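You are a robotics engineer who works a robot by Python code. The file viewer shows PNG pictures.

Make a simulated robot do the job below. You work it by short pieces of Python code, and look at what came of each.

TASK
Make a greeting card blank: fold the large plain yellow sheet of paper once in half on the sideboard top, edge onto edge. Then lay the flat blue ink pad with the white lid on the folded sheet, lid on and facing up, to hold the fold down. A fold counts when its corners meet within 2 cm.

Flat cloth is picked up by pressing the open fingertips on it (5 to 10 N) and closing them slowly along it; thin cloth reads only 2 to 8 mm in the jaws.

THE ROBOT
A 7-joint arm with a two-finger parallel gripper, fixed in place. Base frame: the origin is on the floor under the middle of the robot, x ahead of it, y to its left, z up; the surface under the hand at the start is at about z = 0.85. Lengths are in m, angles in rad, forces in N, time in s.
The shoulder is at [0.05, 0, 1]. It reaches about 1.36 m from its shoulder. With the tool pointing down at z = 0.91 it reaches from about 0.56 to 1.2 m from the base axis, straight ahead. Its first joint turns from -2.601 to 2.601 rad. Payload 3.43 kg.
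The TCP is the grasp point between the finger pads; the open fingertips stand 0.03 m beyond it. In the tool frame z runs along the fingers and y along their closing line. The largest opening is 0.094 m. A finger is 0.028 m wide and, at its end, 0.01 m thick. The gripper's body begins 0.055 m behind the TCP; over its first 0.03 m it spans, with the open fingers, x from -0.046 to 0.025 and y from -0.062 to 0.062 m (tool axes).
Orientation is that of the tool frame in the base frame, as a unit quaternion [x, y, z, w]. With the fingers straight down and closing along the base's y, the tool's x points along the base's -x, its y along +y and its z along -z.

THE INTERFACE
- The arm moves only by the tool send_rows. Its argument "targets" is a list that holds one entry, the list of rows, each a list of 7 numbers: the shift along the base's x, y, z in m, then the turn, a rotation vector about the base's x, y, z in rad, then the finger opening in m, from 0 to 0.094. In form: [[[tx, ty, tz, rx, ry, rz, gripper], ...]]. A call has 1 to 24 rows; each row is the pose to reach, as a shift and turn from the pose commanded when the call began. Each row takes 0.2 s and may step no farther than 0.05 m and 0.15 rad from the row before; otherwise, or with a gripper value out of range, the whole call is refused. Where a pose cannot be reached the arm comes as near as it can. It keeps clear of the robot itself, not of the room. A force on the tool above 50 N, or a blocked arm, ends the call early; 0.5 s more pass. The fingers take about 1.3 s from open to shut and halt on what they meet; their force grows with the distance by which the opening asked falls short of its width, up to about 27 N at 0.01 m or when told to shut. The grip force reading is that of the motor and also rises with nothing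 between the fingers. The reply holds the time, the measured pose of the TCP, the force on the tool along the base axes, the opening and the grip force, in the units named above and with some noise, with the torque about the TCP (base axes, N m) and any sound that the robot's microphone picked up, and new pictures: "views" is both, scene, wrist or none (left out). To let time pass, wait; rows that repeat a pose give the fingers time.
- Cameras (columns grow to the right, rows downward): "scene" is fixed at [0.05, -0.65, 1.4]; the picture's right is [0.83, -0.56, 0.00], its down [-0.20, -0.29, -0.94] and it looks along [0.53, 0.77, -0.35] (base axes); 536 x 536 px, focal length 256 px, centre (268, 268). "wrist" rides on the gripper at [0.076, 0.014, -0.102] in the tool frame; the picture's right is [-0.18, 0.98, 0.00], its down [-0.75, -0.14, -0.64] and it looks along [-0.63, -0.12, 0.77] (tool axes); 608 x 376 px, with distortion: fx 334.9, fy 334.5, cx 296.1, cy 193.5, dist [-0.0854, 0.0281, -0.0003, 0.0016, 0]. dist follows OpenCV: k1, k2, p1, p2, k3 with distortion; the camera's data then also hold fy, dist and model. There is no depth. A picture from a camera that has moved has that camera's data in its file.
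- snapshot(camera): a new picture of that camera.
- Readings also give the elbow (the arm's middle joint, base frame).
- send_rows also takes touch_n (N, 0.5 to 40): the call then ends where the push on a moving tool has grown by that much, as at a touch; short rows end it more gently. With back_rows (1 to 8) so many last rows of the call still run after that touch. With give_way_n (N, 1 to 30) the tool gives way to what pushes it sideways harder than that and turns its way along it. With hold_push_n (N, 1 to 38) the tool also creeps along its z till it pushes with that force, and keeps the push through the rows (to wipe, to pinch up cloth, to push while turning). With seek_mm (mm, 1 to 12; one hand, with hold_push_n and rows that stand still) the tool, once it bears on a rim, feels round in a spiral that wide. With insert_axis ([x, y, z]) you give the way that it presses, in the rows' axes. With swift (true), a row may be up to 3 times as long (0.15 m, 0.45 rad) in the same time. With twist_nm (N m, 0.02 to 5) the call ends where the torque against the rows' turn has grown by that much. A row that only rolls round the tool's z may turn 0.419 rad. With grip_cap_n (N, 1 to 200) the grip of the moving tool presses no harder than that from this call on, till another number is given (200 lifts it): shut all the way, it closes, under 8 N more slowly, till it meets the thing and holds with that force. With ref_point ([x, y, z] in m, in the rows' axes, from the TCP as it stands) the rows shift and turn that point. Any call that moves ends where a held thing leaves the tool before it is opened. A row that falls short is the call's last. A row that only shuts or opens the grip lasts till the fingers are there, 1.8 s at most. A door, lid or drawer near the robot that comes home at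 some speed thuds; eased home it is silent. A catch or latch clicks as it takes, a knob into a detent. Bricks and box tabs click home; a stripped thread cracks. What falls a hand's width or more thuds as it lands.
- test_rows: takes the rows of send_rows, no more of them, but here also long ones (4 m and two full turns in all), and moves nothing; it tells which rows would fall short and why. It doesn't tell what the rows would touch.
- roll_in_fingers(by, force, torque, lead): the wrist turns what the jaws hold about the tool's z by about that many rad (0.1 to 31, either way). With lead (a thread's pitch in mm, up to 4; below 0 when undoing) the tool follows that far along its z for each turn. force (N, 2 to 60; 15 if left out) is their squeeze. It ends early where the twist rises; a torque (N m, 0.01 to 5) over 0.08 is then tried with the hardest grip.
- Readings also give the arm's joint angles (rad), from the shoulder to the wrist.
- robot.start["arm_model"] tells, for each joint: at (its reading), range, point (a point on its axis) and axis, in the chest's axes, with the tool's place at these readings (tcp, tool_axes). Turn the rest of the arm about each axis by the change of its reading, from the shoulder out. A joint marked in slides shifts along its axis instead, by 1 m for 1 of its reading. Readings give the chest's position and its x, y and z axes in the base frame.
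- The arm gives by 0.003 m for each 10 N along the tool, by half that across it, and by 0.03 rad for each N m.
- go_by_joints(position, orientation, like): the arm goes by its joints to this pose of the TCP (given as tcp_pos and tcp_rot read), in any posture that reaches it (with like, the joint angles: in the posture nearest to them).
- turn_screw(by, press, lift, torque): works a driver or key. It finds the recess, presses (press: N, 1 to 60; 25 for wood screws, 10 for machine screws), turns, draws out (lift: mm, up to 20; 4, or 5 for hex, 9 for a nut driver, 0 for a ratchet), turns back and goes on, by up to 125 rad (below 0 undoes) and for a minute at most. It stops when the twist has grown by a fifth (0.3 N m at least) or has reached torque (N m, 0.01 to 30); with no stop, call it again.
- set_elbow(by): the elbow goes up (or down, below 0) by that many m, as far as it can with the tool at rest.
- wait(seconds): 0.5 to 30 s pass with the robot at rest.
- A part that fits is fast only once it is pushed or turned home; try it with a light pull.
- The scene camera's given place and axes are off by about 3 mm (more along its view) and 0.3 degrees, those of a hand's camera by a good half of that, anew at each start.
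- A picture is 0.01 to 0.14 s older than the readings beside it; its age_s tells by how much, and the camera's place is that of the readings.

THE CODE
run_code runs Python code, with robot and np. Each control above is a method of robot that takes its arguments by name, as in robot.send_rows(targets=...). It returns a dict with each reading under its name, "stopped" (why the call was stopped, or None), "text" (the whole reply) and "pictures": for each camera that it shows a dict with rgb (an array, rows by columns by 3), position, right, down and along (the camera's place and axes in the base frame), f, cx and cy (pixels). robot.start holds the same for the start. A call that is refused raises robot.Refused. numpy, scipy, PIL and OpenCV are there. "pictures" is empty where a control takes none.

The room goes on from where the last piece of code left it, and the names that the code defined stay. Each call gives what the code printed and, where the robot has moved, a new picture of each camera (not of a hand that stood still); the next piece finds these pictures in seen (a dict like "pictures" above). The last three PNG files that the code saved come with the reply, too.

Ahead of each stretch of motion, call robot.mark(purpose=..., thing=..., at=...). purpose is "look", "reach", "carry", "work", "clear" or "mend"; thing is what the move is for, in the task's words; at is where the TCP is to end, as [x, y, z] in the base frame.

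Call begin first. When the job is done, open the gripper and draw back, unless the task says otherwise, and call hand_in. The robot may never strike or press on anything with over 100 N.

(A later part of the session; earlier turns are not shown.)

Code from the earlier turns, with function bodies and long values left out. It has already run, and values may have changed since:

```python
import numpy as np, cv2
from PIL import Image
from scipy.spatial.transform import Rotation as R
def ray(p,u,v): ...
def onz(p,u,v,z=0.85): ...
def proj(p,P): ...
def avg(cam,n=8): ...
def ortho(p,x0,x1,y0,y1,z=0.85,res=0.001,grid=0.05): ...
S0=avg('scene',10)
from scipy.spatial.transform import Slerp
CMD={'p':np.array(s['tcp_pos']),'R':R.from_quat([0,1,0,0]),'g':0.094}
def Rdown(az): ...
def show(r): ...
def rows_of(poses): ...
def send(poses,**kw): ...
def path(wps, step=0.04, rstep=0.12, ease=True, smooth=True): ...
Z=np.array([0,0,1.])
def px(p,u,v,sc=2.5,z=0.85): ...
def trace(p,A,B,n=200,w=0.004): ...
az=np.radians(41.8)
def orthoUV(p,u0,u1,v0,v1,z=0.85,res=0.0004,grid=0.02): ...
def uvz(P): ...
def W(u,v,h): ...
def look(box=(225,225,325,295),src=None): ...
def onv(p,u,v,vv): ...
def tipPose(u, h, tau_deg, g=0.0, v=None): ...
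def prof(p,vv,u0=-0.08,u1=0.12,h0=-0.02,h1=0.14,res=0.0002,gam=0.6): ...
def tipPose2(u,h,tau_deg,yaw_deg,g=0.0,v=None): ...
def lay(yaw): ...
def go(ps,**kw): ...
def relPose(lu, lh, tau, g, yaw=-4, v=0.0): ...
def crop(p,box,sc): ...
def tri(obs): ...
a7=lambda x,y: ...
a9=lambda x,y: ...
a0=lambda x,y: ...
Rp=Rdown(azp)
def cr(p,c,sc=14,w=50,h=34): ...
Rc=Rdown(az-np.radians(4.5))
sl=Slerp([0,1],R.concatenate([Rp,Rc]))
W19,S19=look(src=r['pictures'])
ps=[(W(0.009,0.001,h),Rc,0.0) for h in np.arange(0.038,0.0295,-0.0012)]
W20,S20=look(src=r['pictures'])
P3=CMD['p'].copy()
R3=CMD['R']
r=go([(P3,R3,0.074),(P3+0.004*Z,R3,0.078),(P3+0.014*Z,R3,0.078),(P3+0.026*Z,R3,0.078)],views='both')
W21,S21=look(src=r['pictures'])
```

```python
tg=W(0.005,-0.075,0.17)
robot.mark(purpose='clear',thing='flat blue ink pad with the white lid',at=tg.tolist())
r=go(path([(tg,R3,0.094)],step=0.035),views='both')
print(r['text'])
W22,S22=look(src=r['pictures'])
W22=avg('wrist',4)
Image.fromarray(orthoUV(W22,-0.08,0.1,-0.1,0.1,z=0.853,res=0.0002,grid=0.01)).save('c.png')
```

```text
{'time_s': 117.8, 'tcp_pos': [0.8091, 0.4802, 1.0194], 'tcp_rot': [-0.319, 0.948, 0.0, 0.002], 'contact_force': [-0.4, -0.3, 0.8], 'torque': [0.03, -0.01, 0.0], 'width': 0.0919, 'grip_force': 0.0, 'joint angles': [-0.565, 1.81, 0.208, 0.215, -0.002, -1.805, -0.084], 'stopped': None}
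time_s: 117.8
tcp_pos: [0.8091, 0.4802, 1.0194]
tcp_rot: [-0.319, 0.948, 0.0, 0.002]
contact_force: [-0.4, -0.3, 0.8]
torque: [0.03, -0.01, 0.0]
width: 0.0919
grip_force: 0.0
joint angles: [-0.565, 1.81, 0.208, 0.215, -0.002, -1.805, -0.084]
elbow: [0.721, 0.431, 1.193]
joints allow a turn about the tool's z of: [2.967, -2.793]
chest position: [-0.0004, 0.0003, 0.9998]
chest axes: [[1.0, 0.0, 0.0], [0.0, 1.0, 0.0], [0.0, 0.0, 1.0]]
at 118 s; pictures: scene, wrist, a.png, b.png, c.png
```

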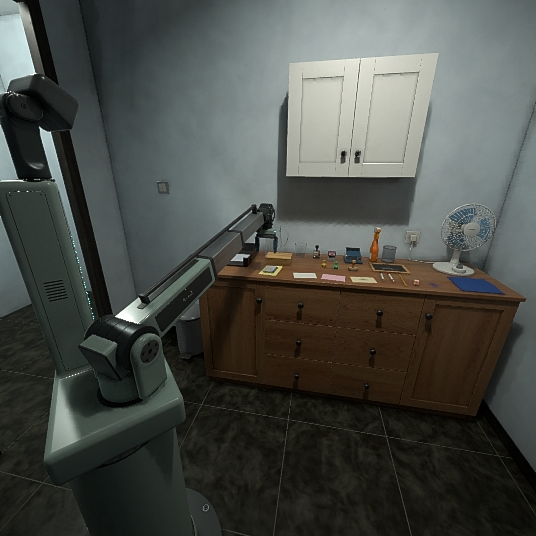

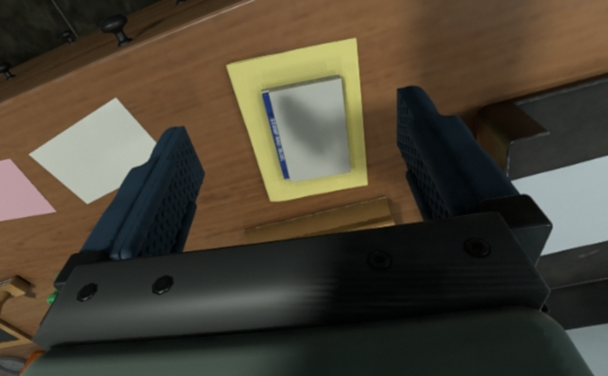

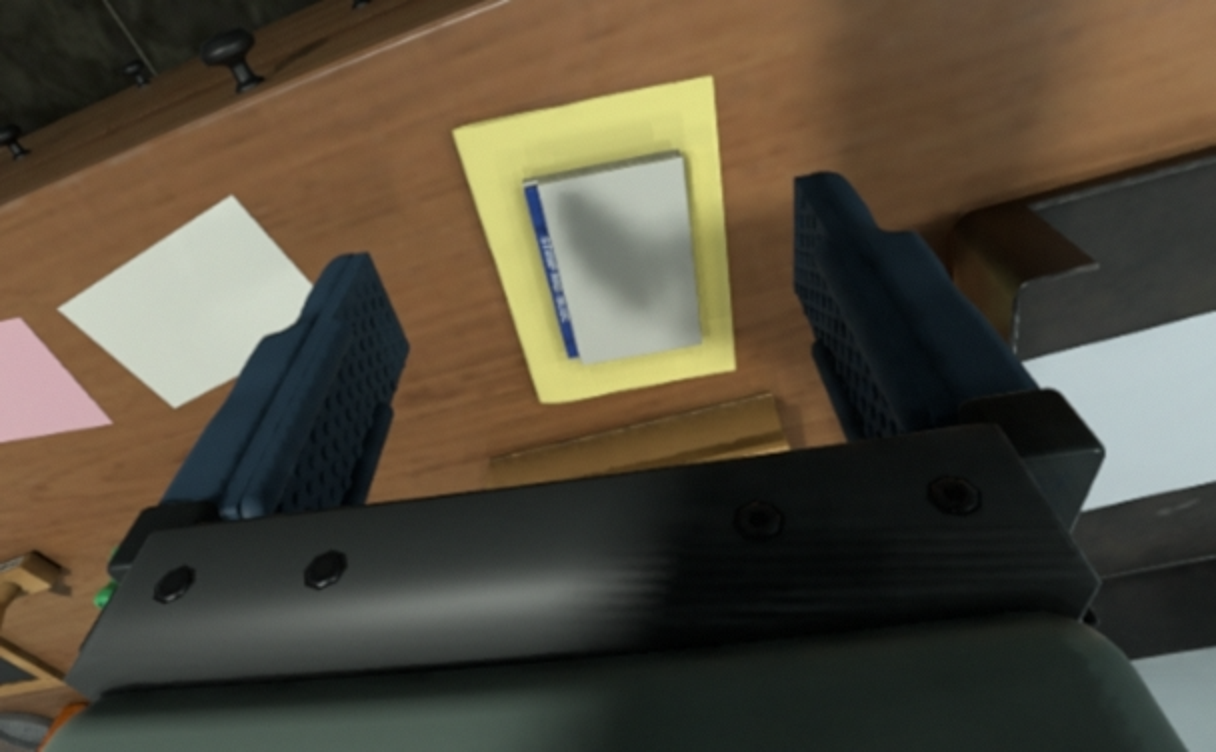

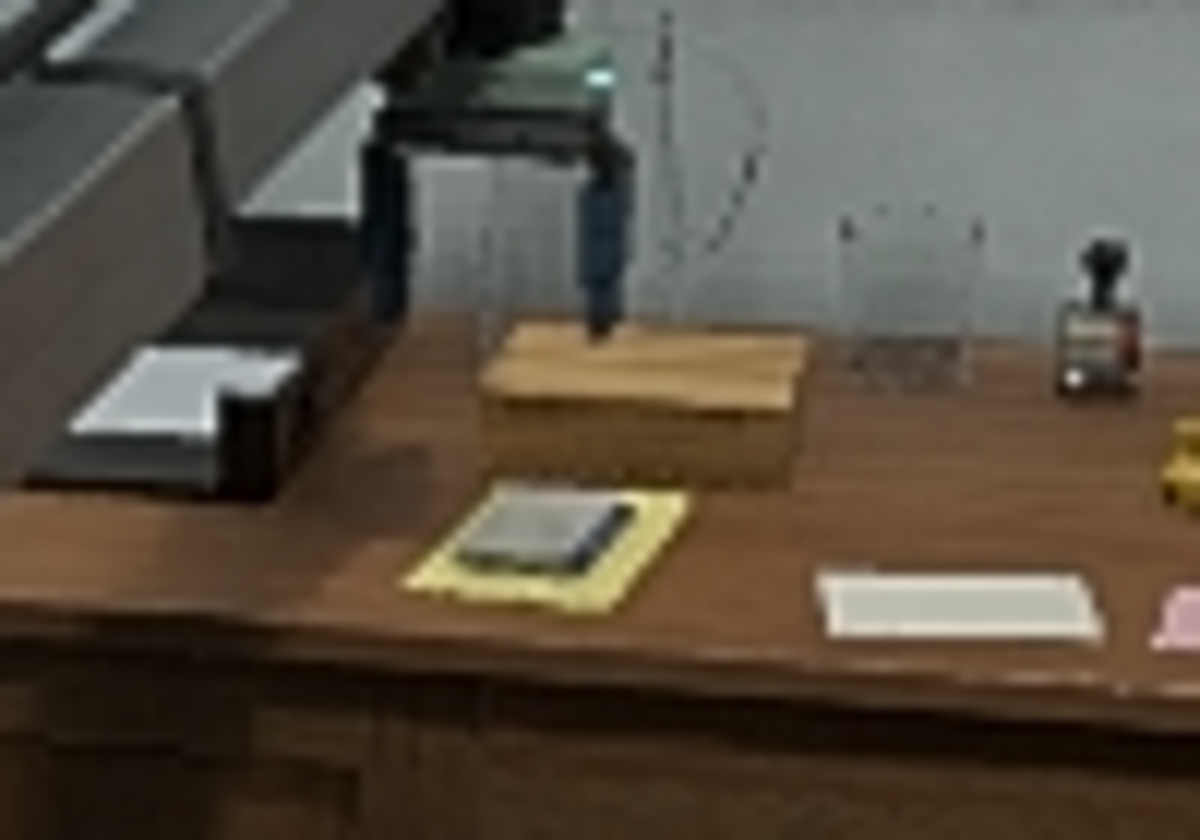

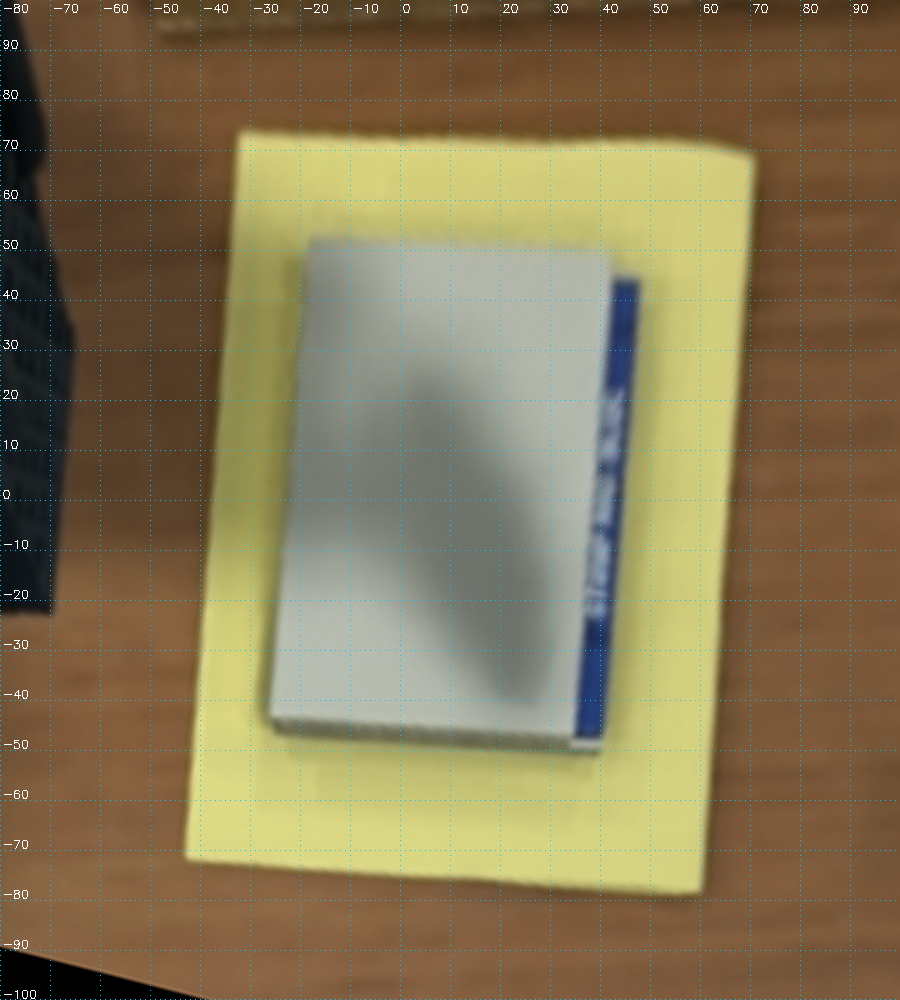

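```python
S23=avg('scene',8)
b=(185,195,530,310)
d=np.clip(np.abs(S23['rgb'].astype(int)-S0['rgb'].astype(int))*4,0,255).astype(np.uint8)
Image.fromarray(np.vstack([crop(S0,b,4),crop(S23,b,4),crop({'rgb':d},b,4)])).save('a.png')
Image.fromarray(crop(W22,(215,25,385,215),6)).save('b.png')
```

```text
at 118 s; pictures: a.png, b.png
```

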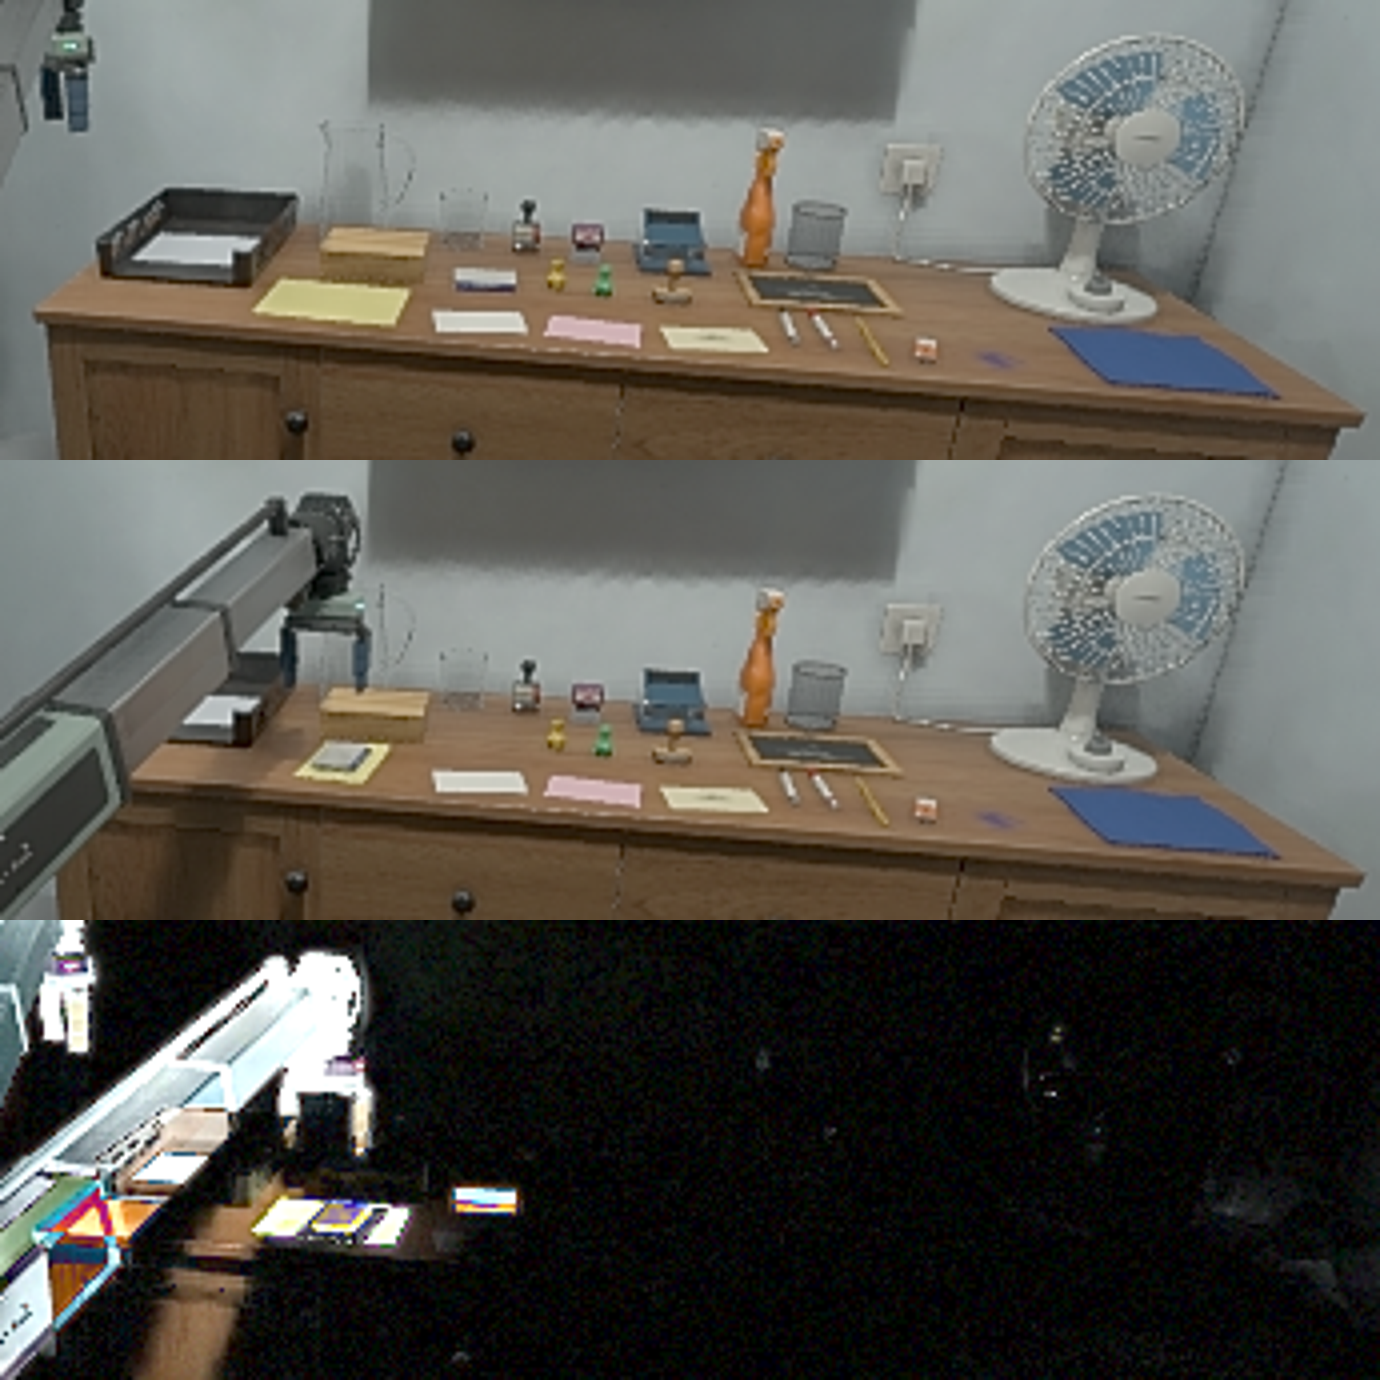

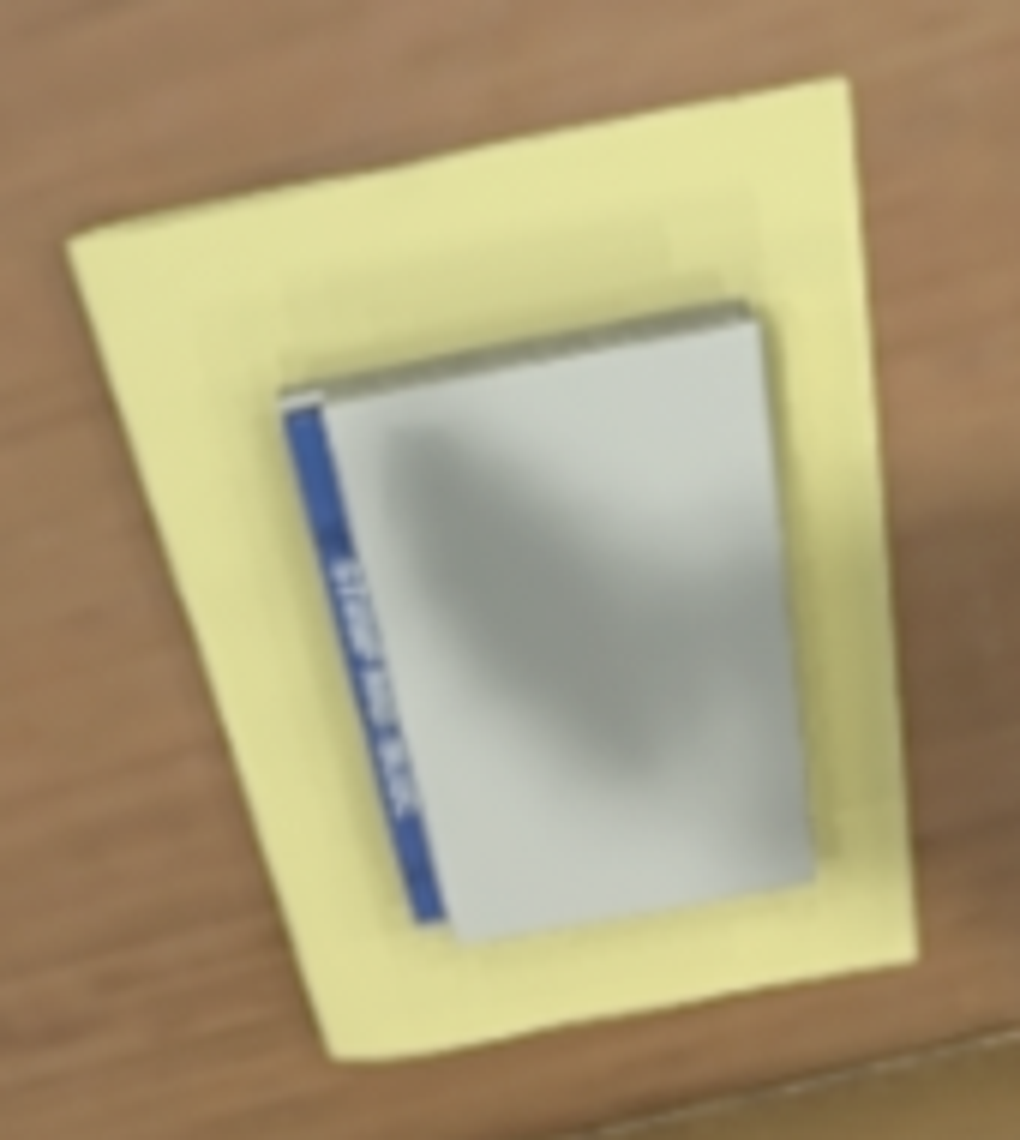

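Request:
hand_in()

```text
Handed in.
```

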